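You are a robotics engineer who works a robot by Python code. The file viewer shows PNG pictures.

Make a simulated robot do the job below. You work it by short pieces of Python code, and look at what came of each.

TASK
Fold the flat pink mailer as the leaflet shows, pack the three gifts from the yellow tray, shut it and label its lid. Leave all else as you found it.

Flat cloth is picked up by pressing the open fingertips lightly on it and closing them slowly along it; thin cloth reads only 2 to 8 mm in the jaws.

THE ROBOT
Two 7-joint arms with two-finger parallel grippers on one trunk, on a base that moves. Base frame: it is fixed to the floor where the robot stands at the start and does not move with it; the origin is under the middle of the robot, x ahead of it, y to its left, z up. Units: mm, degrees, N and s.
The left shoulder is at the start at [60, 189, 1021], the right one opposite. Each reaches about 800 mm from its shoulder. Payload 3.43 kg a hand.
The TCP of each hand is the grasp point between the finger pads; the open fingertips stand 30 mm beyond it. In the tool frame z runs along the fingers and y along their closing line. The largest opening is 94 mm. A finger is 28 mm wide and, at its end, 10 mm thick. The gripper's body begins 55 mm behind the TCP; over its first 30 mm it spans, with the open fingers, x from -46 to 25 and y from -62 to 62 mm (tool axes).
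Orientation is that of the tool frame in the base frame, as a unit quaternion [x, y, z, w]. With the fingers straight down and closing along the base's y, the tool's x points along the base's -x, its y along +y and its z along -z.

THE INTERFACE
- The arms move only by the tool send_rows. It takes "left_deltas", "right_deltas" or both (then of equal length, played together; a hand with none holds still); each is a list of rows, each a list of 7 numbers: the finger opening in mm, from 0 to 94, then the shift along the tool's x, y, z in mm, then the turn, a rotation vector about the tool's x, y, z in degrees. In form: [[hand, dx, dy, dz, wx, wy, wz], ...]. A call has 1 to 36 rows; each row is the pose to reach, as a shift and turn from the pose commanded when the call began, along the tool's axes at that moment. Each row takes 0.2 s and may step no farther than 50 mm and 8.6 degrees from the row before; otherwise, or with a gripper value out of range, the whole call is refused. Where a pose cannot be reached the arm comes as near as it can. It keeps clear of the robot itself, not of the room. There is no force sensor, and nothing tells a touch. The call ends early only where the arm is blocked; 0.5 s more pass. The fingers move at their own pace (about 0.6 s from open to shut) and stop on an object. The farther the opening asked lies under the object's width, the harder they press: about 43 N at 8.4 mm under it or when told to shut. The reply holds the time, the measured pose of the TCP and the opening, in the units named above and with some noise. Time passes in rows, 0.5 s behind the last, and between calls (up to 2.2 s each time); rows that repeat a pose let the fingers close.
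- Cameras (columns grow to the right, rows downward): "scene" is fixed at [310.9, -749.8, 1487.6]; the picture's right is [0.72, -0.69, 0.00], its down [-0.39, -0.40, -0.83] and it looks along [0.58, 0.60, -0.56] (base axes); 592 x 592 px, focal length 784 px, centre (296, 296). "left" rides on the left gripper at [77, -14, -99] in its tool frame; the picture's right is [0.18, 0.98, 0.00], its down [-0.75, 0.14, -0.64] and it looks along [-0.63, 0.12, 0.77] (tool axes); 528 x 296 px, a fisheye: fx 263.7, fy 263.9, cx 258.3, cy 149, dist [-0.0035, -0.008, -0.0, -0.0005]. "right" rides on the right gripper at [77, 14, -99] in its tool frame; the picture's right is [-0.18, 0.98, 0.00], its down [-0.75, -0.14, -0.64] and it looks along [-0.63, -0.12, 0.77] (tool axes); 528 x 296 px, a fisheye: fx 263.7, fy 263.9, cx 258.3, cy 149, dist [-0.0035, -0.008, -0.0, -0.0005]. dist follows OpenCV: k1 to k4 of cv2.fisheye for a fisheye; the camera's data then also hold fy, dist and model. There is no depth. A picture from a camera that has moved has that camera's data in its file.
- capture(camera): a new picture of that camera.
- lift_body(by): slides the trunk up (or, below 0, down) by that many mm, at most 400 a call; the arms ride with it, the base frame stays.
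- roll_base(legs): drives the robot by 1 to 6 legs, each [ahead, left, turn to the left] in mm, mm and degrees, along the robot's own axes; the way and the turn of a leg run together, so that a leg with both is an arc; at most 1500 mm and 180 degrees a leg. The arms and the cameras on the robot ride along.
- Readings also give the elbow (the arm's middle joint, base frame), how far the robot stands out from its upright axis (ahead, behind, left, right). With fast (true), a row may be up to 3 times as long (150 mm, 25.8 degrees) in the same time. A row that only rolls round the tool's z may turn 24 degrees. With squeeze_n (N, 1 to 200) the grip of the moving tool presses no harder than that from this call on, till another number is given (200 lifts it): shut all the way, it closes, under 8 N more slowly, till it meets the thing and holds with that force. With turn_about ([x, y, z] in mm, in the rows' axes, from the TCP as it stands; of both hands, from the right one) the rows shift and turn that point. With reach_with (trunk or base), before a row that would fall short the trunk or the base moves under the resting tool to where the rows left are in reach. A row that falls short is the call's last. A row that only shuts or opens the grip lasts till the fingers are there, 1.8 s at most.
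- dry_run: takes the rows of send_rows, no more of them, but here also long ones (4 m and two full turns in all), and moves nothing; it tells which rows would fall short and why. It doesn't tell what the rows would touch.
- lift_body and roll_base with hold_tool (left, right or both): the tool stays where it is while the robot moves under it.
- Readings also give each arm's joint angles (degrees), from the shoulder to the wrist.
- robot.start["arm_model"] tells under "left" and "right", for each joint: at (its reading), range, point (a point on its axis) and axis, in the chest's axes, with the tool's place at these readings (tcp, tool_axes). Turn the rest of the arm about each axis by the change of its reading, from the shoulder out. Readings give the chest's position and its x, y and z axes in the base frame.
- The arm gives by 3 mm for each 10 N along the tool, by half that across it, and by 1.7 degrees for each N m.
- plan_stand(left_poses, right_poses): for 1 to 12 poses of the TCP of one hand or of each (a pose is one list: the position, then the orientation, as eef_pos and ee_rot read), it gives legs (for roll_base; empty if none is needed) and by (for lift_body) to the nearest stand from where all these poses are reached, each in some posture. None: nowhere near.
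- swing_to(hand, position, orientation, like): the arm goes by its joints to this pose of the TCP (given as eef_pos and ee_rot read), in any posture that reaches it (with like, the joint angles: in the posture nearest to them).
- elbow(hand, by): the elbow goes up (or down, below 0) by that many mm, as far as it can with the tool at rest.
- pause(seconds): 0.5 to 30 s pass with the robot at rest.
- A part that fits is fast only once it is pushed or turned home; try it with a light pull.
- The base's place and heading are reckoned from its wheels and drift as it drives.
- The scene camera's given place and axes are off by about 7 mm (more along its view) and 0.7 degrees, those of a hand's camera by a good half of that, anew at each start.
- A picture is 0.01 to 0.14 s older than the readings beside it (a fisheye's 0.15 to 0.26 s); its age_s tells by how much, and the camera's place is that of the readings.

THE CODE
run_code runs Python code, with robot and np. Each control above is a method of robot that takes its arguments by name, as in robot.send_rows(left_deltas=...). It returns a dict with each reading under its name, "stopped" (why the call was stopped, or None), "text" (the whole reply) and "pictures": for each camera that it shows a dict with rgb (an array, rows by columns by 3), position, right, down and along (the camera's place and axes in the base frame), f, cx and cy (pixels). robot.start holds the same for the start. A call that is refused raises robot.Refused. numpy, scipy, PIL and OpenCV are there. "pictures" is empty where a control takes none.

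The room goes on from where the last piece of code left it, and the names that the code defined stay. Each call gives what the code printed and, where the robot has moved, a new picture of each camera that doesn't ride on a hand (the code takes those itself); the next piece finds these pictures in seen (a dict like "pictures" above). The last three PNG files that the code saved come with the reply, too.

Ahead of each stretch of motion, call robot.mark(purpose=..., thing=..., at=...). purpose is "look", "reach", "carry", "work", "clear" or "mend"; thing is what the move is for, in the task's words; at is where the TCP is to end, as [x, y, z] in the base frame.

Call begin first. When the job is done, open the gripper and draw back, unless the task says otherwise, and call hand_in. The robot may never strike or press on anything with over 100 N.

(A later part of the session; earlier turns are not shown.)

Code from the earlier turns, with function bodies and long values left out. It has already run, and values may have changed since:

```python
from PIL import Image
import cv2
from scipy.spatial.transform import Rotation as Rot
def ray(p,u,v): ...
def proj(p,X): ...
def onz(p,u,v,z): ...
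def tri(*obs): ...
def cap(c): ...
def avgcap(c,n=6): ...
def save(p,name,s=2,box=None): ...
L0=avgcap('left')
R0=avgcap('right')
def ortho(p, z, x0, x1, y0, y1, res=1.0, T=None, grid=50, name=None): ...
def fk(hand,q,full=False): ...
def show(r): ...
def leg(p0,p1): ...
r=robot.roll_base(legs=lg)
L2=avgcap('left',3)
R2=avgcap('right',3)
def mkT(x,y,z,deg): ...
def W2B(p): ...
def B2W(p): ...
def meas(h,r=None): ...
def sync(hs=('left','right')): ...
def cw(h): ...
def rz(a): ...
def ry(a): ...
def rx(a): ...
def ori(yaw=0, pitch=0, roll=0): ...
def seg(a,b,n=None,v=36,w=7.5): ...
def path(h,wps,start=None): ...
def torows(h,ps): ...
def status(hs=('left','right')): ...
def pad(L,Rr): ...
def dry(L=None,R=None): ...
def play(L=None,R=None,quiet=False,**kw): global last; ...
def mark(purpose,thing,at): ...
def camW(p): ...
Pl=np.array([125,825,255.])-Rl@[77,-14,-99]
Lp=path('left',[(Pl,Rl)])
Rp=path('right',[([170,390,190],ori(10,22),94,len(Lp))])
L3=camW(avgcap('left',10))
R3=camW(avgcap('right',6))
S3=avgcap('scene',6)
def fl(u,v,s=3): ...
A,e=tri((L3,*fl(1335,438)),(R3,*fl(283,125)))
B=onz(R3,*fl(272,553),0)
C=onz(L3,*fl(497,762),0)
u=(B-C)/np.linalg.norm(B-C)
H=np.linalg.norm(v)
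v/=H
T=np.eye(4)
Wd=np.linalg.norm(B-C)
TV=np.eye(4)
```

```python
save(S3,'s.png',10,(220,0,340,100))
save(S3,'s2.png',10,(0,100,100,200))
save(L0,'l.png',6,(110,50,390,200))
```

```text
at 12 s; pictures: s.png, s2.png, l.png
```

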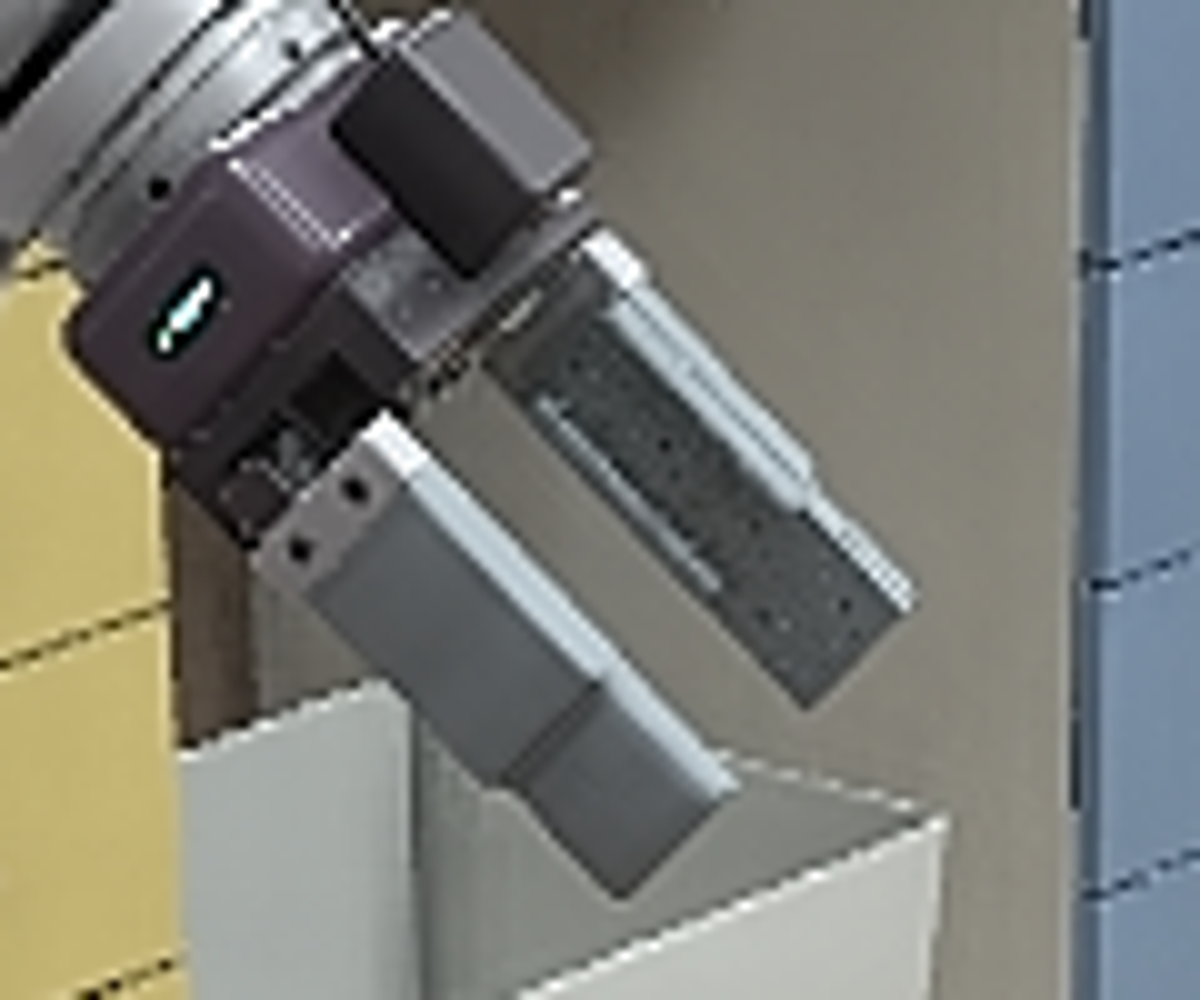

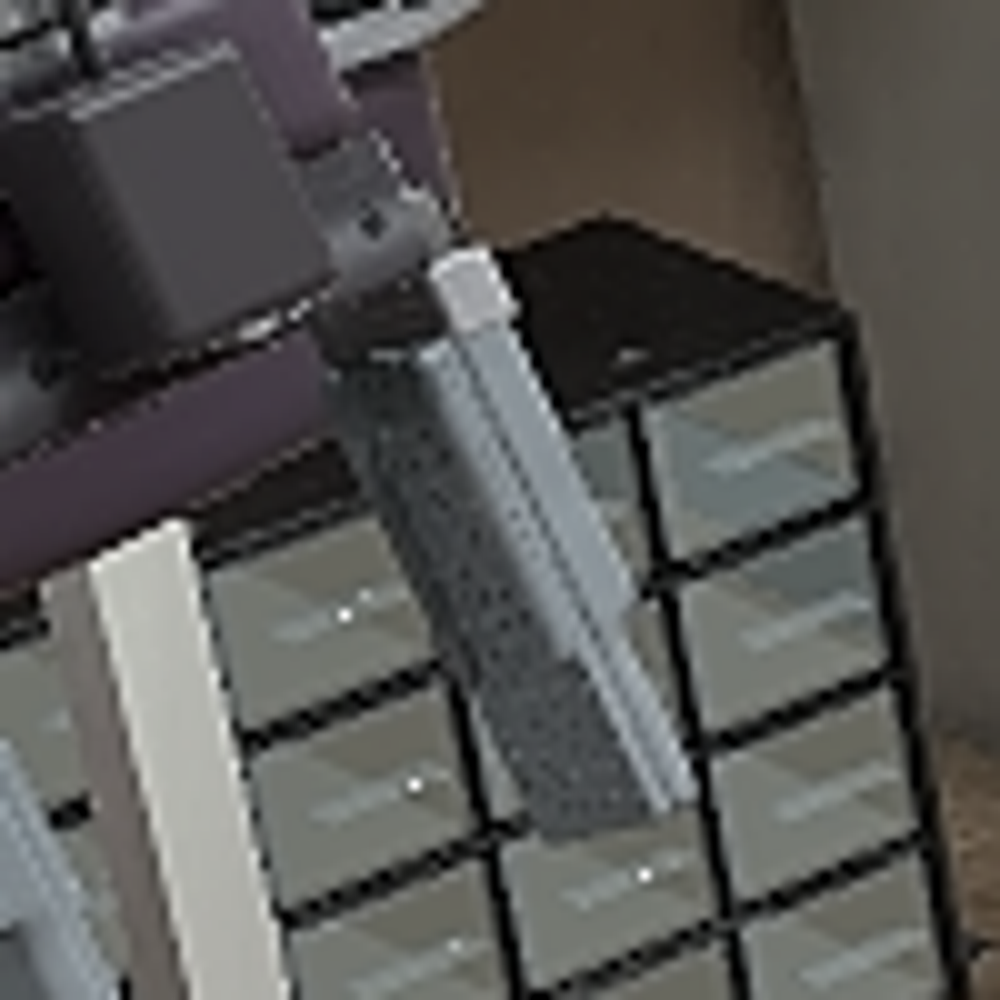

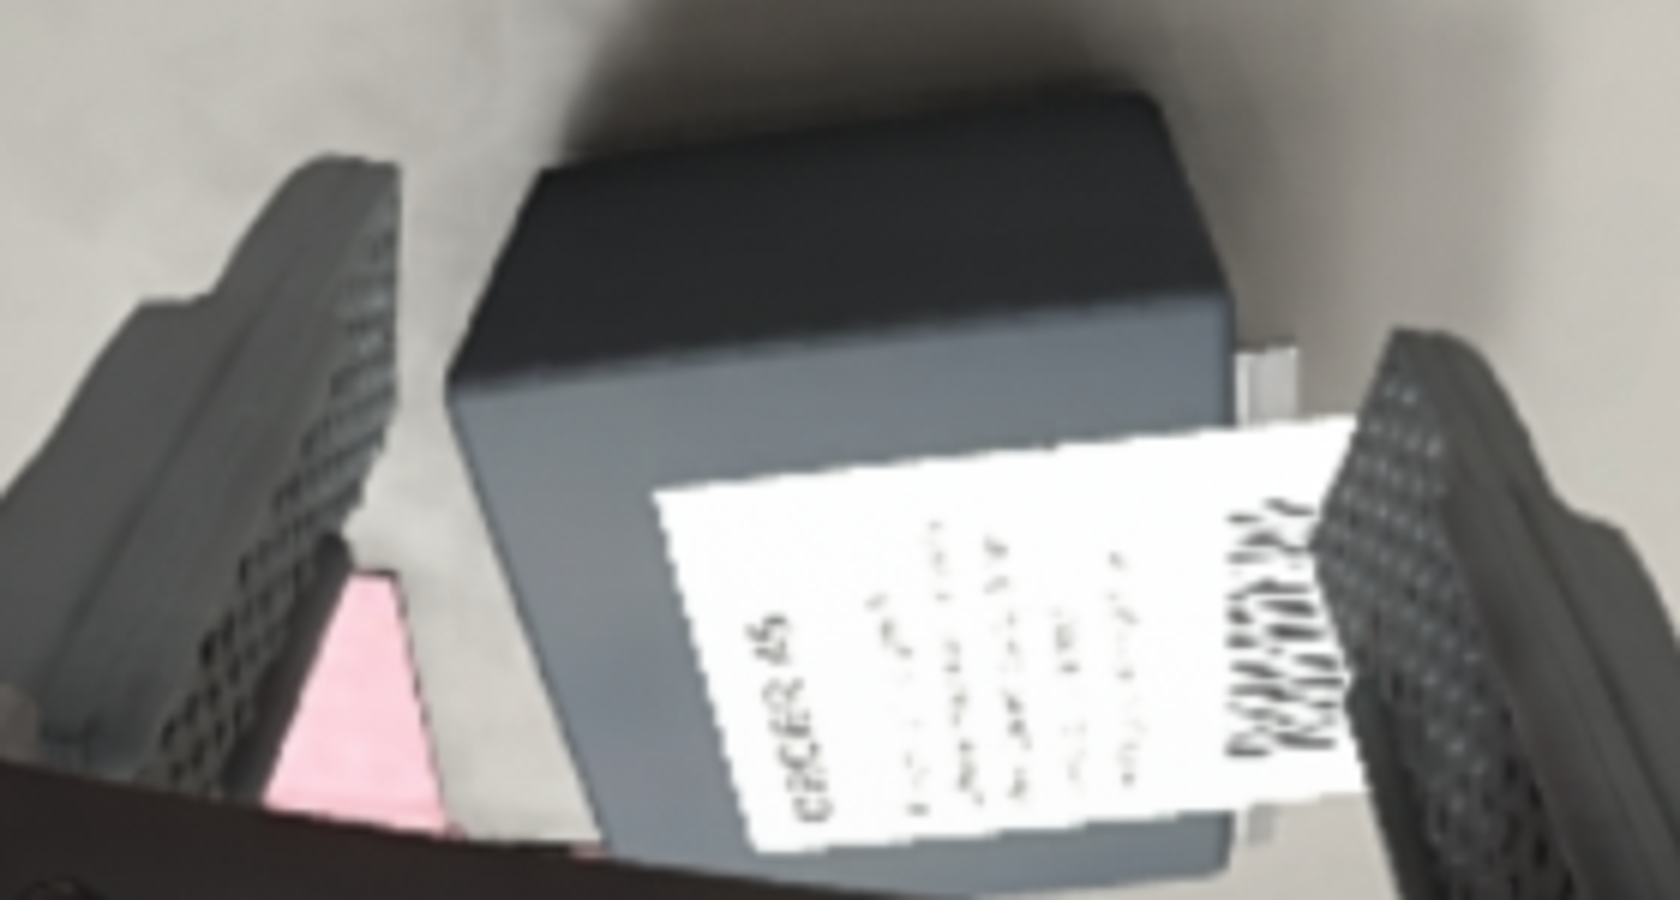

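```python
from scipy.optimize import least_squares
def c5(x,y): return (110+x/5-.5,50+y/5-.5)
def c6(x,y): return (110+x/6-.5,50+y/6-.5)
def s3(x,y): return (x/3-.5,230+y/3-.5)
def sc(x,y,s): return (x/s-.5,y/s-.5)
def fl(u,v,s=3): return (527.5-(u/s)), (295.5-(v/s))
L2w,R2w=camW(L2),camW(R2)
# nominal camera-in-tool
def toolpose_from(rd,h): return np.array(rd[h+'_eef_pos']),Rot.from_quat(rd[h+'_ee_rot']).as_matrix()
def camR(p): return np.c_[p['right'],p['down'],p['along']]
CT={}
for h,p in(('left',L0),('right',R0)):
    P,R=toolpose_from(robot.start,h); CT[h]=(R.T@(p['position']-P),R.T@camR(p)); print(CT[h])
def corr(p,d):
    q=dict(p); R=camR(p); q['position']=p['position']+R@d[:3]; R=R@Rot.from_rotvec(np.radians(d[3:6])).as_matrix()
    q['right'],q['down'],q['along']=R.T; return q
def xf(p,T):
    q=dict(p); q['position']=T[:3,:3]@p['position']+T[:3,3]
    for k in('right','down','along'): q[k]=T[:3,:3]@p[k]
    return q
obs={ # name:(dz or None,[(cam,uv)])
'wLf':(1.5,[('S',s3(843,57)),('R3',c5(1557,261)),('R2',sc(887,416,2))]),
'wRf':(1.5,[('R3',c5(18,337)),('L2',sc(75,407,2)),('L0',c6(394,574))]),
'wRb':(1.5,[('S',s3(189,761)),('R0',sc(607,345,2)),('L0',sc(247,419,3))]),
'eFR':(1.5,[('S',s3(60,426)),('R3',c5(170,186)),('L2',sc(105,382,2))]),
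'eFL':(1.5,[('S',s3(660,81)),('R3',c5(1444,132))]),
'fR':(1.5,[('S',s3(175,331)),('R3',c5(405,111))]),
'fL':(1.5,[('S',s3(536,127)),('R3',c5(1250,82))]),
'nR':(1.5,[('S',s3(346,233)),('R3',c5(802,83))]),
'nL':(1.5,[('S',s3(385,214)),('R3',c5(884,78))]),
'spot':(1.5,[('S',s3(579,270)),('R3',c5(938,327))]),
'sFR':(1.5,[('S',s3(332,423)),('R3',c5(485,352))]),
'sBR':(1.5,[('S',s3(456,503)),('R3',c5(522,478))]),
'sBL':(1.5,[('S',s3(804,265)),('R3',c5(1096,443))]),
'dR':(None,[('S',s3(766,877)),('R3',c5(477,700)),('L0',sc(77,528,3))]),
'dL':(None,[('S',s3(1286,402)),('R3',c5(1097,658))]),
'lfTR':(None,[('S',sc(797,229,2)),('L3',fl(1335,438)),('R3',fl(283,125))]),
'lfTL':(None,[('S',sc(1073,89,2)),('L3',fl(682,350))]),
'lfBR':(None,[('S',sc(632,483,2)),('R3',fl(272,553))]),
'tFR':(0,[('L0',sc(1440,186,3)),('R2',sc(137,261,2))]),
'tBR':(0,[('R0',sc(357,219,2)),('R3',fl(1250,336))]),
'tFL':(0,[('S',sc(630,214,2))]),
'dispB':(0,[('L0',sc(905,198,3)),('R0',sc(932,157,2))]),
'dispB2':(0,[('L0',c6(540,175)),('R0',sc(822,205,2))]),
'lab1':(None,[('L0',c6(652,492)),('R0',(390+482/8-.5,50+680/8-.5))]),
'lab2':(None,[('L0',c6(757,853)),('R0',(390+478/8-.5,50+973/8-.5)),('R3',fl(1366,502))]),
}
own={'left':[((14,-47,30),c6(400,165)),((-14,-47,30),c6(397,410)),((14,47,30),c6(1395,328)),((-14,47,30),c6(1312,545))],
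     'right':[((14,-47,30),c5(333,292)),((-14,-47,30),c5(404,460)),((14,47,30),c5(1137,153)),((-14,47,30),c5(1140,340))]}
PL3,RL3,_=meas('left'); PR3,RR3,_=meas('right'); PL2,RL2,_=meas('left',r)
fing=[(PL3+RL3@[14,47,30],(220+80.6-.5,71-.5)),(PL3+RL3@[-14,47,30],(220+90.5-.5,61.2-.5)),(PL3+RL3@[-14,-47,30],(220+74.2-.5,78.8-.5)),
      (PR3+RR3@[14,47,30],(53.5-.5,184-.5)),(PR3+RR3@[-14,47,30],(65.8-.5,181.2-.5)),(PL2+RL2@[-14,47,30],sc(685,838,6)),(PL2+RL2@[-14,-47,30],sc(408,945,6))]
names=list(obs)
def cams(x):
    T0=mkT(x[18],x[19],0,x[20])@np.linalg.inv(mkT(331,392,800,6.2-90))
    dl,dr,ds=x[:6],x[6:12],x[12:18]
    return dict(S=xf(corr(S3,ds),T0),L0=xf(corr(L0,dl),T0),R0=xf(corr(R0,dr),T0),L2=corr(L2w,dl),R2=corr(R2w,dr),L3=corr(L3,dl),R3=corr(R3,dr))
def res(x,vb=False):
    C=cams(x); out=[x[:3]/2.5,x[3:6]/.3,x[6:9]/2.5,x[9:12]/.3,x[12:15]/[4,4,8],x[15:18]/.5]
    for i,n in enumerate(names):
        X=x[22+3*i:25+3*i]; dz,ob=obs[n]
        if dz is not None: out.append([(X[2]-x[21]-dz)/.3])
        es=[(proj(C[c],X)[0]-uv) for c,uv in ob]; out+=[e/.6 for e in es]
        if vb: print(n,X,[e.round(1).tolist() for e in es])
    for h,d in(('left',x[:6]),('right',x[6:12])):
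        p=dict(L0); p['position']=CT[h][0]; p['right'],p['down'],p['along']=CT[h][1].T; p=corr(p,d)
        for X,uv in own[h]:
            e=proj(p,X)[0]-uv; out.append(e/1.0)
            if vb: print(h,X,e)
    for X,uv in fing:
        e=proj(C['S'],X)[0]-uv; out.append(e/.8)
        if vb: print('fing',e)
    return np.concatenate(out)
x0=np.zeros(22+3*len(names)); C=cams(x0)
for i,n in enumerate(names):
    dz,ob=obs[n]; x0[22+3*i:25+3*i]=onz(C[ob[0][0]],*ob[0][1],0) if dz is not None else tri(*[(C[c],*uv) for c,uv in ob])[0]
sol=least_squares(res,x0,loss='soft_l1',x_scale='jac'); X=sol.x
np.set_printoptions(precision=2); print(X[:22]); np.set_printoptions(precision=1); res(X,True)
print(np.sqrt(np.diag(np.linalg.inv(sol.jac.T@sol.jac)))[:22])
```

```text
(array([ 77.4, -14.3, -99.2]), array([[ 0.2, -0.8, -0.6],
       [ 1. ,  0.1,  0.1],
       [-0. , -0.6,  0.8]]))
(array([  77.6,   15.3, -100.3]), array([[-0.2, -0.8, -0.6],
       [ 1. , -0.1, -0.1],
       [-0. , -0.6,  0.8]]))
[ 1.37 -0.45  0.54  0.08 -0.46  0.48 -0.96 -0.45 -2.79  0.12 -0.11  0.28
 -2.47 -1.33 16.03 -0.48 -0.33 -0.11 -1.11 -7.62 -0.64  0.65]
wLf [380.6 698.7   2.2] [[-0.0, 1.0], [0.4, -0.2], [0.1, 0.5]]
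wRf [375.9 154.5   2.1] [[0.1, -0.1], [-0.1, 0.3], [0.1, -0.1]]
wRb [521.8 150.7   2. ] [[-0.4, -0.5], [-0.3, 1.0], [-0.2, -0.1]]
eFR [315.1 235.5   2. ] [[0.1, -0.3], [-0.2, -0.1], [-0.4, 1.2]]
eFL [317.6 616.7   2.1] [[-0.3, 0.4], [0.4, 0.4]]
fR [297.6 310.1   2.1] [[-0.1, 0.0], [0.1, 0.1]]
fL [299.1 541.7   2.2] [[-0.0, 0.1], [0.1, -0.0]]
nR [297.6 414.4   2.2] [[0.5, -0.1], [-0.4, -0.3]]
nL [298.4 437.    2.1] [[-0.5, -0.2], [0.2, 0.5]]
spot [411.2 464.2   2.2] [[-0.1, 0.7], [0.3, -0.2]]
sFR [408.7 313.3   2.2] [[0.1, 0.2], [0.1, -0.3]]
sBR [491.7 312.8   2.2] [[0.1, 0.1], [-0.1, -0.5]]
sBL [493.  537.7   2.2] [[0.1, 0.4], [0.1, -0.5]]
dR [727.9 248.9   2. ] [[0.1, -0.2], [-0.4, -0.5], [-0.3, -0.1]]
dL [731.6 595.2   4.1] [[-0.1, 0.1], [0.2, 0.2]]
lfTR [556.5 753.1 266.8] [[-0.0, -0.1], [0.1, -0.7], [0.0, 0.9]]
lfTL [ 565.5 1173.7  269.9] [[-0.0, -0.3], [-0.1, -0.4]]
lfBR [409.3 757.1   3.3] [[0.1, -0.2], [-0.2, -0.2]]
tFR [-3.3 -3.8  0.5] [[0.4, 0.3], [-0.2, 1.4]]
tBR [659.1 -19.1   0.6] [[-0.2, 0.5], [-3.4, -0.9]]
tFL [  14.9 1251.9    0.7] [[0.0, 0.0]]
dispB [232.9  43.3   0.7] [[0.2, 0.1], [-1.1, -0.1]]
dispB2 [337.6  63.6   0.7] [[0.2, 0.2], [-0.5, -0.4]]
lab1 [308.9  78.   73.5] [[0.0, -0.2], [-0.0, 0.3]]
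lab2 [294.  149.4  77.6] [[-0.1, -0.1], [1.4, -0.3], [0.8, 0.2]]
left (14, -47, 30) [ 0.2 -0. ]
left (-14, -47, 30) [0.5 1.2]
left (14, 47, 30) [-0.5 -1.2]
left (-14, 47, 30) [-1.7  0.1]
right (14, -47, 30) [ 0.2 -1.9]
right (-14, -47, 30) [1.1 0.8]
right (14, 47, 30) [-0.7 -1.4]
right (-14, 47, 30) [-0.1  2.2]
fing [-0.4  0.2]
fing [-0.2 -0.3]
fing [ 0.2 -1.1]
fing [ 0.8 -0.1]
fing [0.3 0.2]
fing [-0.9  0.5]
fing [ 0.7 -0.6]
[0.6 0.7 0.9 0.2 0.2 0.2 0.6 0.8 0.9 0.2 0.2 0.1 3.7 3.  2.9 0.1 0.2 0.2
 2.4 3.2 0.3 0.8]
at 12 s; pictures: none, as the robot has not moved
```

```python
CAL=X[:22].copy()
def scW(p):
    T0=mkT(CAL[18],CAL[19],0,CAL[20])@np.linalg.inv(mkT(331,392,800,6.2-90))
    return xf(corr(p,CAL[12:18]),T0)
def get(c,n=4):
    p=avgcap(c,n)
    if c=='scene': return scW(p)
    return corr(camW(p),CAL[:6] if c=='left' else CAL[6:12])
Sx=get('scene',16)
ortho(Sx,2.2,-720,-130,270,850,0.4,T=TV,name='o1.png')
ortho(Sx,1,-1300,50,-50,850,1,T=TV,grid=100,name='o2.png')
Rx=get('right',10)
ortho(Rx,2.2,-720,-130,270,620,0.4,T=TV,name='o3.png');
```

```text
at 12 s; pictures: o1.png, o2.png, o3.png
```

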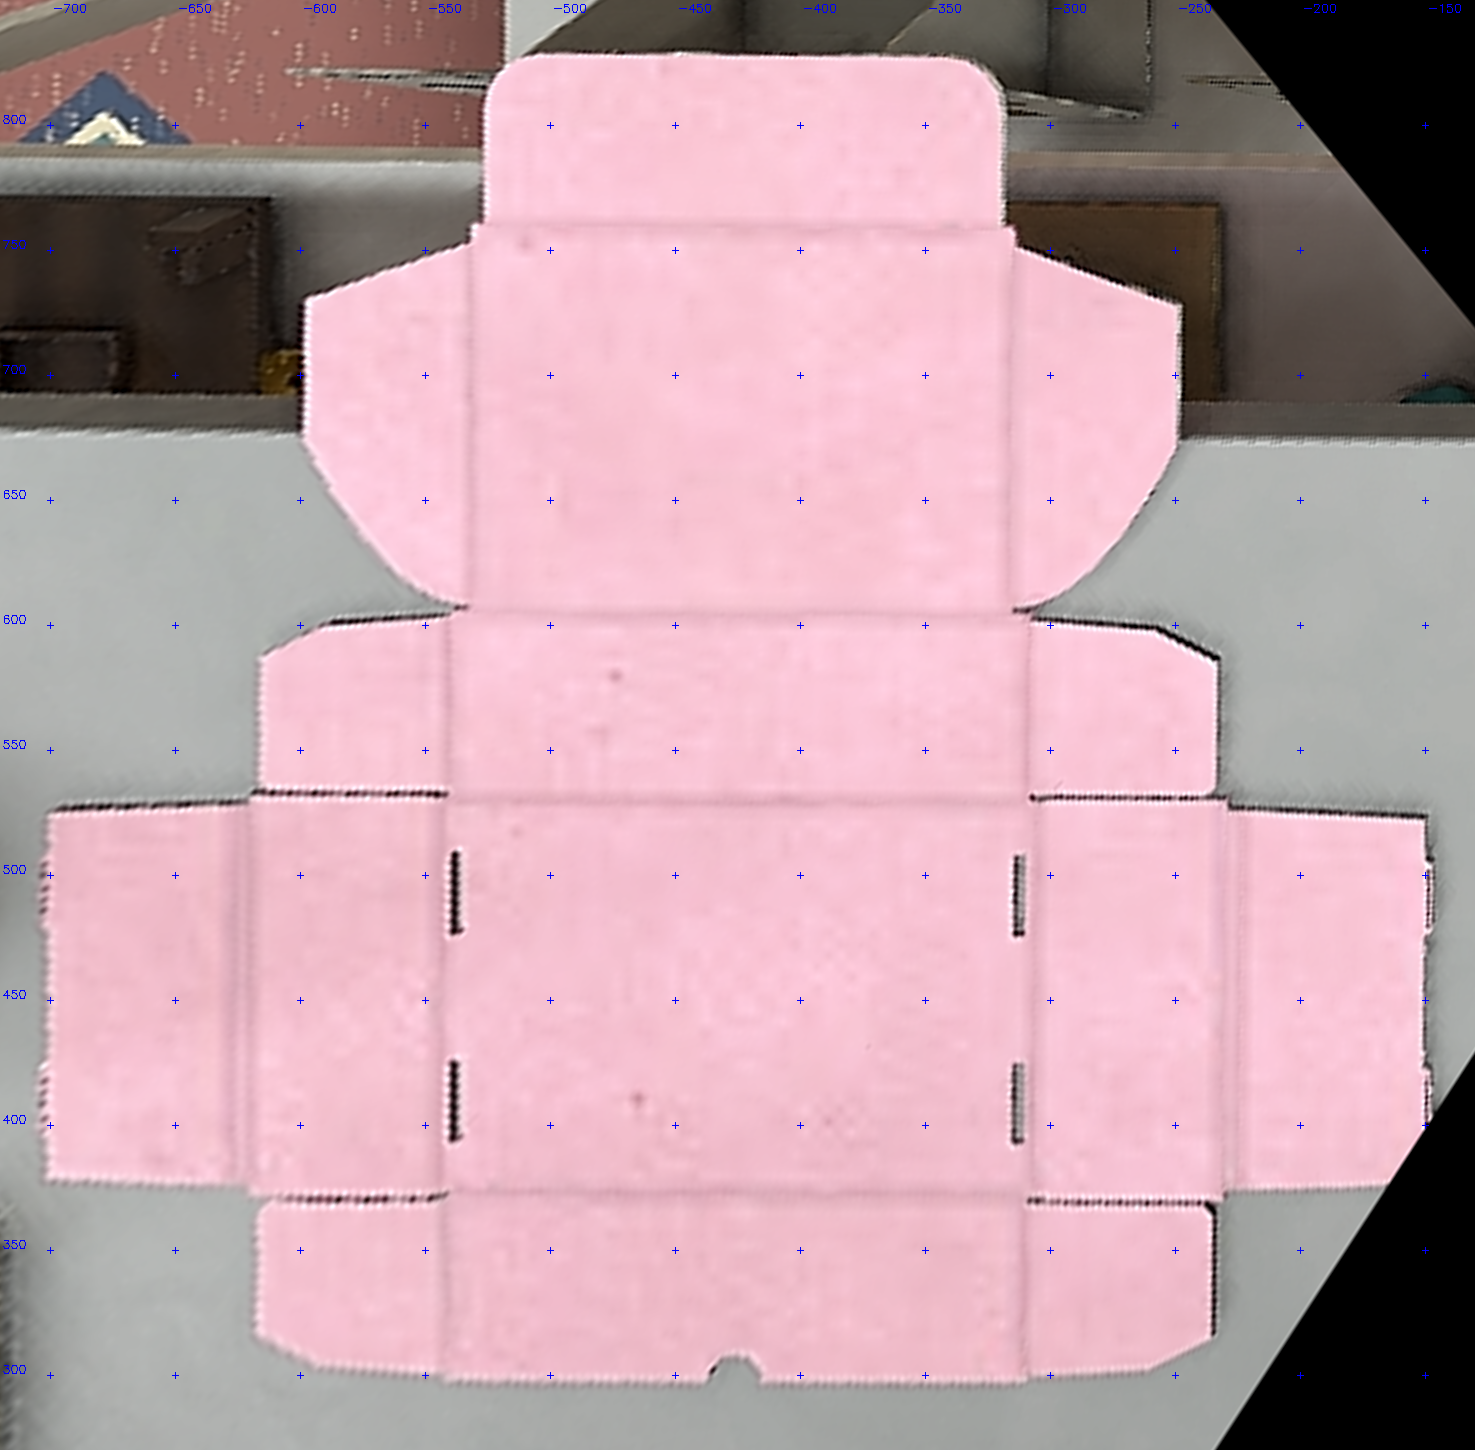

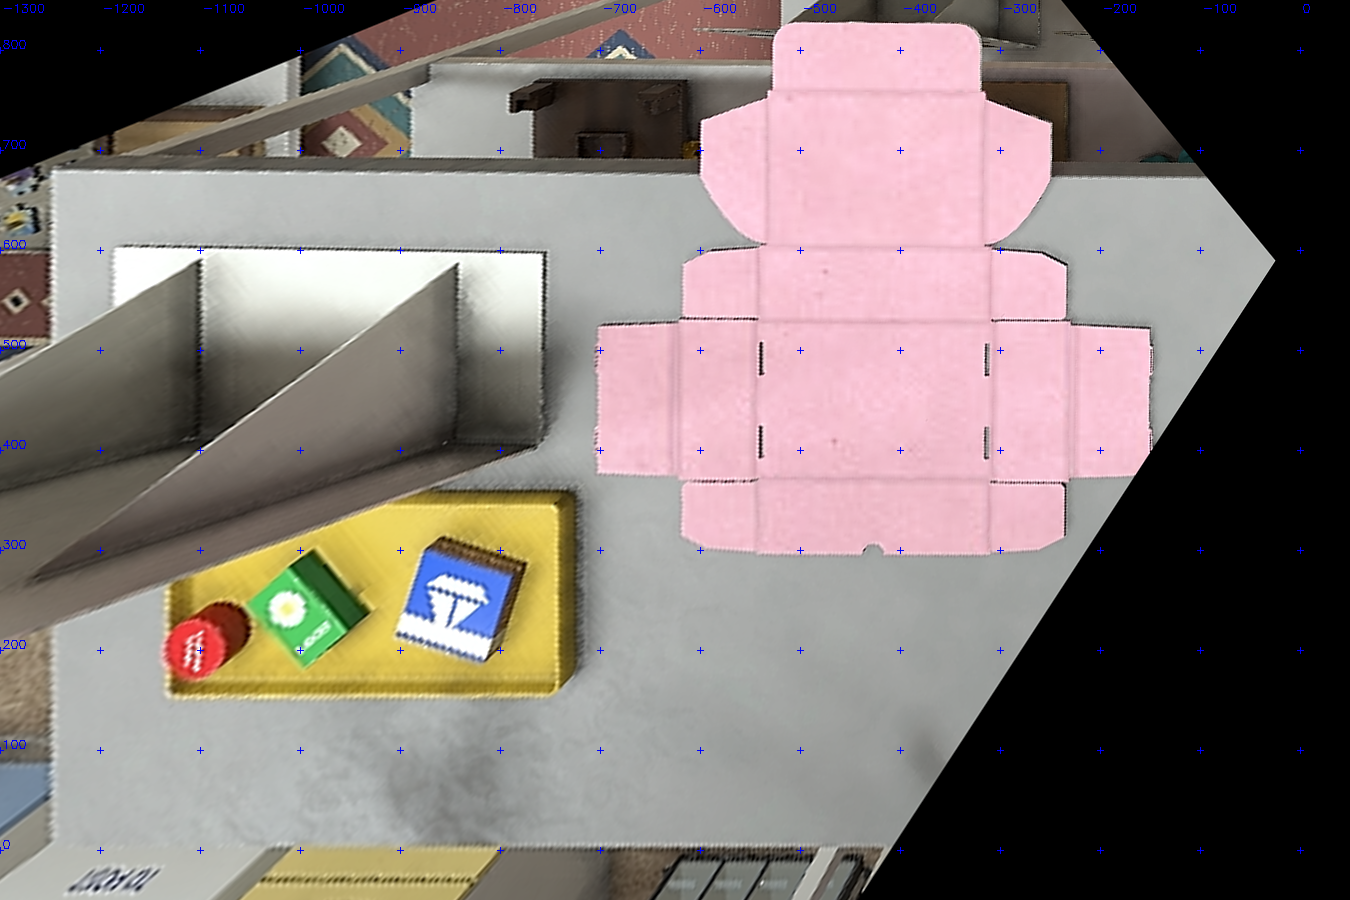

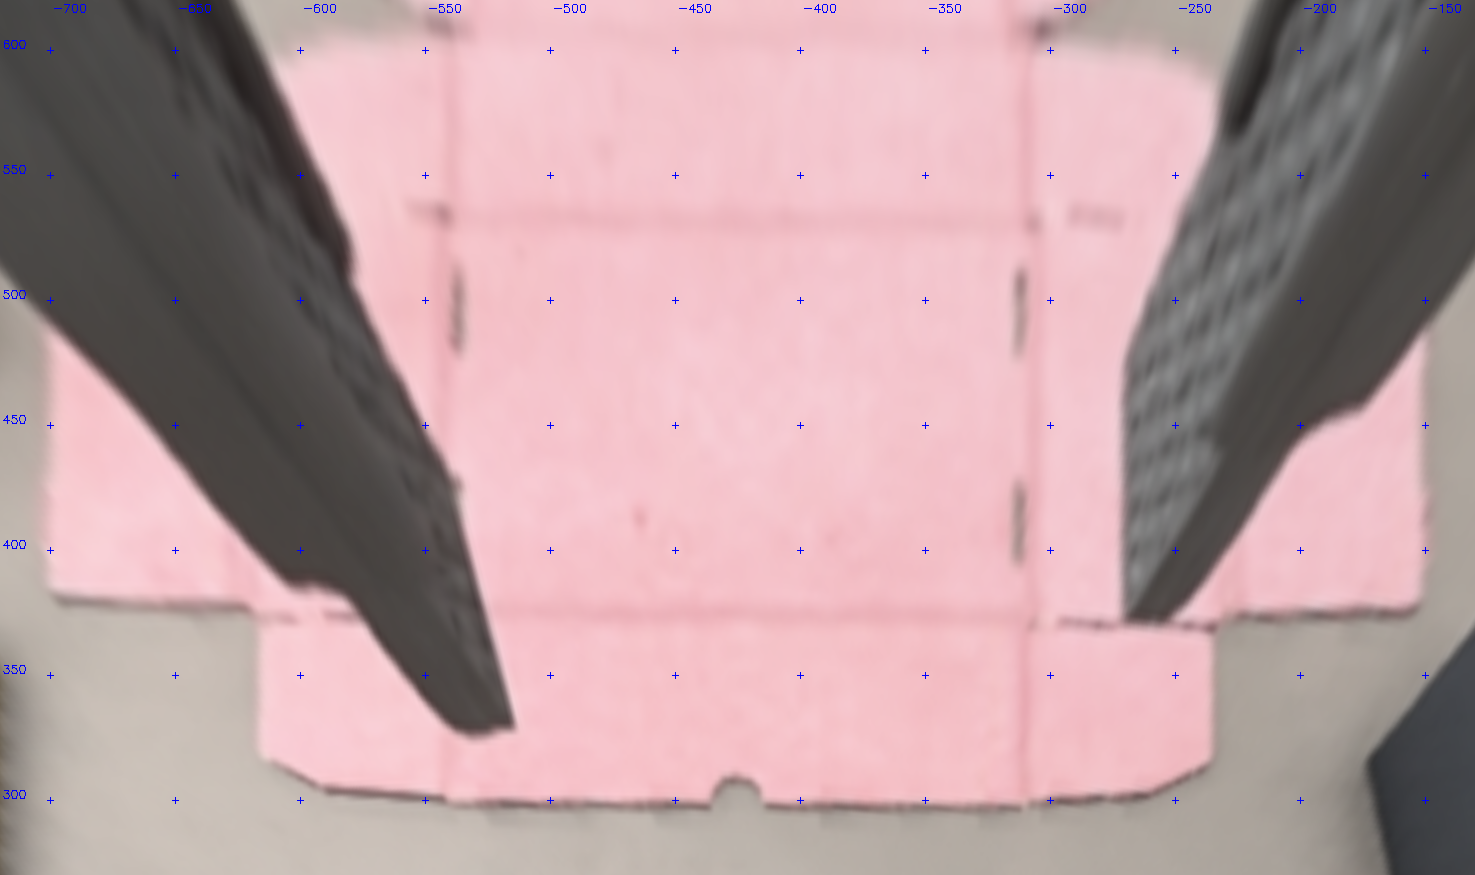

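```python
print('disp',onz(Rx,*fl(1263,608),0.6),onz(Rx,*fl(1397,749),0.6))
print('tray',[onz(Rx,*fl(*uv),z) for uv,z in[((272,603),.6),((128,836),.6),((200,730),.6)]])
TH=1.6
def hinge(p,a,deg):
    R=Rot.from_rotvec(np.array(a,float)*np.radians(deg)).as_matrix(); T=np.eye(4); T[:3,:3]=R; p=np.array([*p,0.]); T[:3,3]=p-R@p; return T
D2,W2,E2=78.75,118.5,116.25
def panels(st):
    # st: x,y,phi, F,B,eFL,eFR,eBL,eBR,oL,oR,sL,sR,iL,iR,lid,tuck,dL,dR (fold angles)
    g=lambda k:st.get(k,0.)
    T=mkT(st['x'],st['y'],st.get('z',1.6),st['phi'])@hinge((-D2,0),(0,-1,0),g('tip')); P={}
    P['base']=(T,[(-D2,-W2),(D2,-W2),(D2,W2),(-D2,W2)])
    TF=T@hinge((-D2,0),(0,1,0),g('F')); TB=T@hinge((D2,0),(0,-1,0),g('B'))
    P['F']=(TF,[(-D2,-E2),(-D2,E2),(-153.7,E2),(-153.7,11),(-146,8),(-143,0),(-146,-8),(-153.7,-11),(-153.7,-E2)])
    P['B']=(TB,[(D2,-E2),(D2,E2),(153.7,E2),(153.7,-E2)])
    TL=TB@hinge((153.7,0),(0,-1,0),g('lid')); P['lid']=(TL,[(153.7,-108.5),(153.7,108.5),(307.5,108.5),(307.5,-108.5)])
    P['tuck']=(TL@hinge((307.5,0),(0,-1,0),g('tuck')),[(307.5,-104),(307.5,104),(359,104),(371,99),(376.5,86),(376.5,-86),(371,-99),(359,-104)])
    for s,n in((1,'L'),(-1,'R')):
        for k,Tk,m in(('F',TF,-1),('B',TB,1)):
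            P['e'+k+n]=(Tk@hinge((0,s*E2),(s,0,0),g('e'+k+n)),[(m*81.5,s*E2),(m*81.5,s*188),(m*85,s*191.5),(m*135,s*191.5),(m*147,s*167),(m*151.5,s*E2)])
        To=T@hinge((0,s*W2),(s,0,0),g('o'+n)); P['o'+n]=(To,[(-79.5,s*W2),(79.5,s*W2),(79.5,s*194.5),(-79.5,s*194.5)])
        Ts=To@hinge((0,s*194.5),(s,0,0),g('s'+n)); P['s'+n]=(Ts,[(-76,s*194.5),(76,s*194.5),(76,s*201),(-76,s*201)])
        P['i'+n]=(Ts@hinge((0,s*201),(s,0,0),g('i'+n)),[(-76,s*201),(76,s*201),(73,s*275.5),(55,s*275.5),(55,s*278.5),(28,s*278.5),(28,s*275.5),(-28,s*275.5),(-28,s*278.5),(-55,s*278.5),(-55,s*275.5),(-73,s*275.5)])
        P['d'+n]=(TL@hinge((0,s*108.5),(s,0,0),g('d'+n)),[(155,s*108.5),(157,s*120),(166,s*134),(190,s*155),(224,s*175),(278,s*175),(300,s*108.5)])
    return {k:(np.c_[np.array(v),np.zeros(len(v))]@Tk[:3,:3].T+Tk[:3,3]) for k,(Tk,v) in P.items()}
def overlay(p,st,name,s=3,box=None,flip=None,extra=[],col=(0,90,255)):
    if flip is None: flip=p.get('model')=='fisheye'
    im=cv2.resize(p['rgb'],None,fx=s,fy=s,interpolation=cv2.INTER_CUBIC)
    polys=(list(panels(st).values()) if st else [])+list(extra)
    for V in polys:
        V=np.array(V,float); Q=np.concatenate([np.linspace(V[i],V[(i+1)%len(V)],8) for i in range(len(V))])
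        uv=(proj(p,Q)+.5)*s-.5
        cv2.polylines(im,[np.round(uv*8).astype(np.int32)],True,col,1,cv2.LINE_AA,3)
    if flip: im=im[::-1,::-1]
    if box: im=im[box[1]:box[3],box[0]:box[2]]
    Image.fromarray(np.ascontiguousarray(im)).save(name)
ST=dict(x=451.3,y=425.3,phi=-0.3)
DISP=np.array([(232.9,43.3),(337.6,63.6),(316,174),(211,153)])
TRAY=np.array([(160,724),(362,724),(362,1125),(160,1125)])
LEAF=np.array([(405,755),(600,755),(600,1190),(405,1190)])
overlay(Rx,ST,'r.png',extra=[np.c_[DISP,[0.6]*4],np.c_[TRAY,[.6]*4]])
overlay(Sx,ST,'s.png',s=2,extra=[np.c_[DISP,[0.6]*4],np.c_[TRAY,[.6]*4]])
```

```text
disp [317.8 170.7   0.6] [213.8 146.5   0.6]
tray [array([361. , 727.2,   0.6]), array([177.2, 724.2,   0.6]), array([253.5, 716.7,   0.6])]
at 12 s; pictures: r.png, s.png
```

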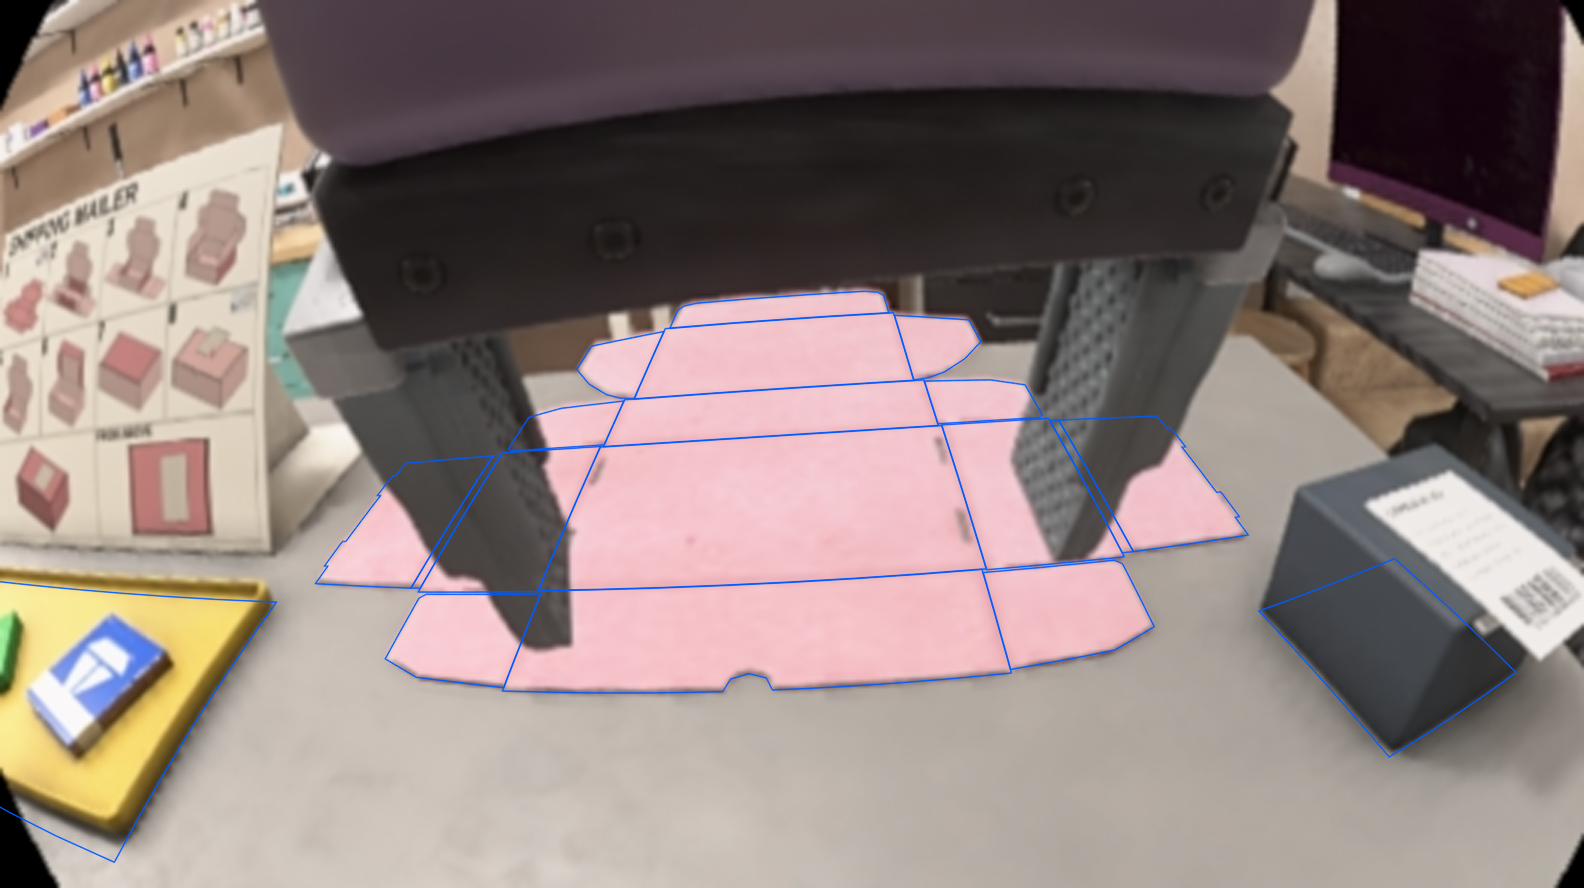

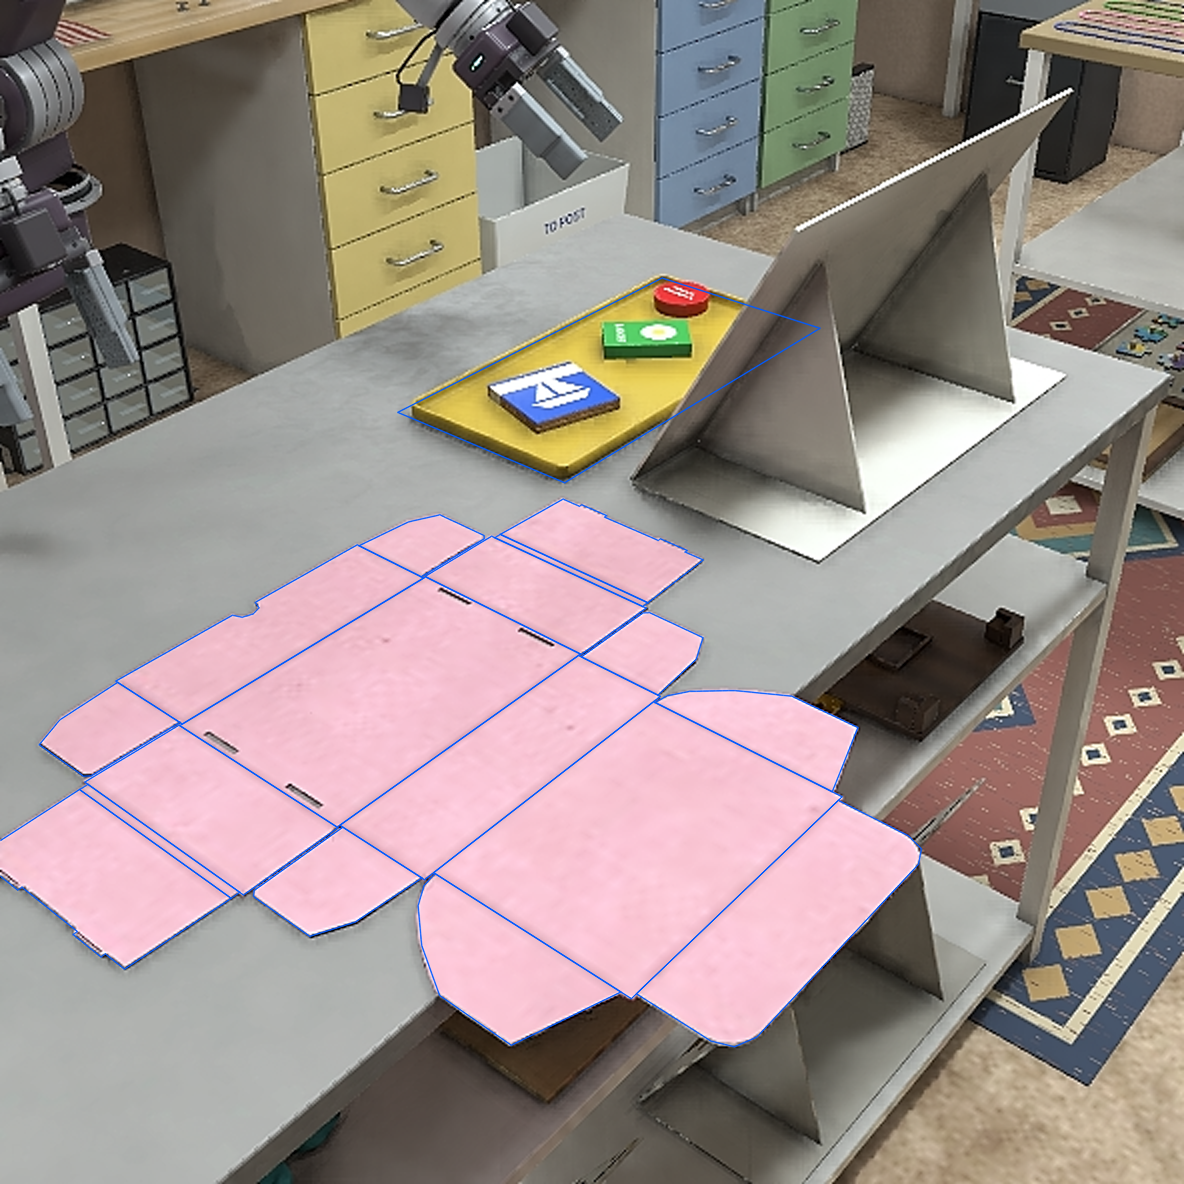

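```python
from scipy import ndimage as ndi
DISP=np.array([(232.9,43.3),(337.6,63.6),(317,172),(213,149)])
TRAY=np.array([(172,724),(362,724),(362,1125),(172,1125)])
G=np.ones((1300,1500),np.uint8); off=np.array([300,200])
for V in(DISP,TRAY,LEAF): cv2.fillPoly(G,[np.round((V+off)[:,::-1]).astype(np.int32)],0)
DT=ndi.distance_transform_edt(G)
P0=panels(dict(x=0,y=0,phi=0))
pts=np.concatenate([np.linspace(V[i],V[(i+1)%len(V)],max(2,int(np.linalg.norm(V[i]-V[(i+1)%len(V)])/6))) for V in P0.values() for i in range(len(V))])[:,:2]
pts=pts[np.abs(pts[:,1])>140]
def clr(x,y,ph):
    Q=pts@rz(ph)[:2,:2].T+[x,y]+off; Q=np.round(Q).astype(int); return DT[Q[:,0],Q[:,1]].min()
xs=np.arange(40,461,10); ys=np.arange(380,560,5); phs=np.arange(-60,61,3)
CL=np.array([[[clr(x,y,p) for p in phs] for y in ys] for x in xs])
for c in range(2,50,2):
    for nm,m in(('neg',phs<=3),('pos',phs>=-3)):
        lab,_=ndi.label((CL>=c)&m[None,None,:],np.ones((3,3,3))); a=lab[-2,9,20]; 
        print(c,nm,bool(a and (lab[2,:,20]==a).any()),end='; ')
print()
for i,x in enumerate(xs[::2]):
    print(x,[ (int(p),int(ys[CL[2*i,:,k].argmax()]),int(CL[2*i,:,k].max())) for k,p in enumerate(phs) if p in(-45,-36,-24,-12,0,12,24,36,45)])
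```

```text
2 neg True; 2 pos True; 4 neg True; 4 pos True; 6 neg True; 6 pos False; 8 neg True; 8 pos False; 10 neg True; 10 pos False; 12 neg True; 12 pos False; 14 neg True; 14 pos False; 16 neg True; 16 pos False; 18 neg True; 18 pos False; 20 neg True; 20 pos False; 22 neg True; 22 pos False; 24 neg False; 24 pos False; 26 neg False; 26 pos False; 28 neg False; 28 pos False; 30 neg False; 30 pos False; 32 neg False; 32 pos False; 34 neg False; 34 pos False; 36 neg False; 36 pos False; 38 neg False; 38 pos False; 40 neg False; 40 pos False; 42 neg False; 42 pos False; 44 neg False; 44 pos False; 46 neg False; 46 pos False; 48 neg False; 48 pos False; 
40 [(-45, 380, 81), (-36, 380, 32), (-24, 450, 24), (-12, 430, 36), (0, 415, 68), (12, 440, 55), (24, 415, 34), (36, 395, 25), (45, 410, 29)]
60 [(-45, 380, 61), (-36, 380, 12), (-24, 450, 19), (-12, 430, 32), (0, 405, 58), (12, 445, 48), (24, 420, 31), (36, 400, 15), (45, 405, 14)]
80 [(-45, 380, 41), (-36, 450, 4), (-24, 445, 11), (-12, 430, 27), (0, 400, 51), (12, 450, 45), (24, 425, 26), (36, 410, 9), (45, 405, 7)]
100 [(-45, 380, 22), (-36, 380, 0), (-24, 445, 6), (-12, 425, 27), (0, 400, 39), (12, 455, 40), (24, 425, 22), (36, 415, 4), (45, 380, 0)]
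120 [(-45, 470, 8), (-36, 380, 0), (-24, 445, 1), (-12, 425, 28), (0, 420, 20), (12, 450, 34), (24, 435, 16), (36, 380, 0), (45, 380, 0)]
140 [(-45, 475, 3), (-36, 380, 0), (-24, 380, 0), (-12, 420, 26), (0, 435, 10), (12, 440, 17), (24, 435, 13), (36, 380, 0), (45, 380, 0)]
160 [(-45, 475, 1), (-36, 380, 0), (-24, 440, 3), (-12, 410, 31), (0, 435, 6), (12, 430, 6), (24, 440, 11), (36, 380, 0), (45, 380, 0)]
180 [(-45, 380, 0), (-36, 380, 0), (-24, 435, 8), (-12, 420, 15), (0, 440, 5), (12, 435, 4), (24, 440, 7), (36, 380, 0), (45, 380, 0)]
200 [(-45, 380, 0), (-36, 380, 0), (-24, 425, 14), (-12, 435, 1), (0, 440, 2), (12, 435, 3), (24, 450, 9), (36, 380, 0), (45, 400, 4)]
220 [(-45, 380, 0), (-36, 380, 0), (-24, 415, 23), (-12, 380, 0), (0, 380, 0), (12, 380, 0), (24, 380, 0), (36, 380, 0), (45, 395, 4)]
240 [(-45, 380, 0), (-36, 450, 5), (-24, 425, 13), (-12, 380, 0), (0, 380, 0), (12, 380, 0), (24, 380, 0), (36, 410, 4), (45, 400, 4)]
260 [(-45, 485, 6), (-36, 440, 17), (-24, 435, 4), (-12, 380, 0), (0, 380, 0), (12, 380, 0), (24, 380, 0), (36, 410, 15), (45, 400, 1)]
280 [(-45, 475, 13), (-36, 430, 31), (-24, 440, 3), (-12, 380, 0), (0, 380, 0), (12, 380, 0), (24, 440, 2), (36, 420, 20), (45, 400, 1)]
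300 [(-45, 470, 23), (-36, 450, 36), (-24, 440, 1), (-12, 380, 0), (0, 380, 0), (12, 380, 0), (24, 430, 13), (36, 425, 21), (45, 405, 6)]
320 [(-45, 455, 37), (-36, 455, 34), (-24, 445, 1), (-12, 380, 0), (0, 380, 0), (12, 380, 0), (24, 420, 23), (36, 430, 20), (45, 405, 20)]
340 [(-45, 450, 46), (-36, 455, 33), (-24, 460, 11), (-12, 380, 0), (0, 380, 0), (12, 435, 3), (24, 420, 22), (36, 425, 25), (45, 405, 30)]
360 [(-45, 455, 48), (-36, 455, 29), (-24, 465, 9), (-12, 380, 0), (0, 380, 0), (12, 420, 18), (24, 420, 18), (36, 415, 30), (45, 390, 41)]
380 [(-45, 455, 52), (-36, 460, 29), (-24, 460, 11), (-12, 445, 2), (0, 380, 0), (12, 410, 27), (24, 420, 23), (36, 410, 40), (45, 380, 55)]
400 [(-45, 460, 49), (-36, 460, 25), (-24, 455, 14), (-12, 455, 16), (0, 435, 7), (12, 415, 28), (24, 410, 31), (36, 395, 51), (45, 380, 55)]
420 [(-45, 460, 49), (-36, 465, 24), (-24, 450, 19), (-12, 450, 15), (0, 420, 23), (12, 420, 33), (24, 405, 40), (36, 380, 66), (45, 380, 55)]
440 [(-45, 460, 44), (-36, 460, 29), (-24, 450, 24), (-12, 450, 20), (0, 405, 40), (12, 415, 41), (24, 395, 54), (36, 380, 70), (45, 380, 55)]
460 [(-45, 465, 44), (-36, 455, 34), (-24, 445, 29), (-12, 445, 23), (0, 410, 45), (12, 405, 51), (24, 385, 68), (36, 380, 70), (45, 380, 55)]
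at 12 s; pictures: none, as the robot has not moved
```

```python
from scipy.interpolate import PchipInterpolator
key=np.array([(451.3,425.3,-0.3),(446,447,-17),(410,459,-34),(350,456,-38),(305,446,-37),(275,428,-35),(240,414,-28),(210,410,-22),(170,410,-14),(128,420,-5)])
dd=np.r_[0,np.cumsum(np.linalg.norm(np.diff(key,axis=0)*[1,1,3.5],axis=1))]
f=PchipInterpolator(dd,key); N=30; t=np.arange(1,N+1)/N; sm=t-np.sin(2*np.pi*t)/(2*np.pi)*0.6
DP=f(sm*dd[-1]); print([int(clr(*p)) for p in DP])
def at(tp,P,R): return np.array(P,float)-R@np.array(tp,float)
EDGE=(14,0,30)
def dragpose(s,loc,yaw0,z=0.2):
    R=ori(yaw0+s[2],43); P=np.r_[s[:2]+rz(s[2])[:2,:2]@loc,z]; return (at(EDGE,P,R),R,0.)
locL,locR=np.array([-100,85.]),np.array([-95,-120.])
aL=dragpose(key[0],locL,5); aR=dragpose(key[0],locR,14)
up=lambda a,h:(a[0]+[0,0,h],a[1],a[2])
Lp=path('left',[(aL[0]+[-15,10,35],aL[1],0),(*up(aL,8),2),(*aL,3)])
Rp=path('right',[(aR[0]+[-15,0,35],aR[1],0,len(Lp)-5),(*up(aR,8),2),(*aR,3)])
DL=[dragpose(s,locL,5) for s in DP]; DR=[dragpose(s,locR,14) for s in DP]
dry(Lp+DL,Rp+DR)
print(robot.capture(camera='scene').keys())
```

```text
[31, 37, 31, 21, 14, 18, 22, 21, 21, 20, 18, 27, 35, 35, 37, 36, 29, 22, 18, 19, 22, 25, 27, 30, 31, 32, 33, 33, 32, 29]
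47 rows: right hand would fall short: row 18, 20, 21, 22, 23, 24 (row 18: joint 2, 3 at its end (1 is at the shoulder); short by 19.0 mm and 3.0 degrees; another posture of the arm reaches the last pose; with reach_with the robot looks for a place from which the rows are in reach)
dict_keys(['stopped', 'text', 'taken', 'pictures'])
at 12 s; pictures: scene
```

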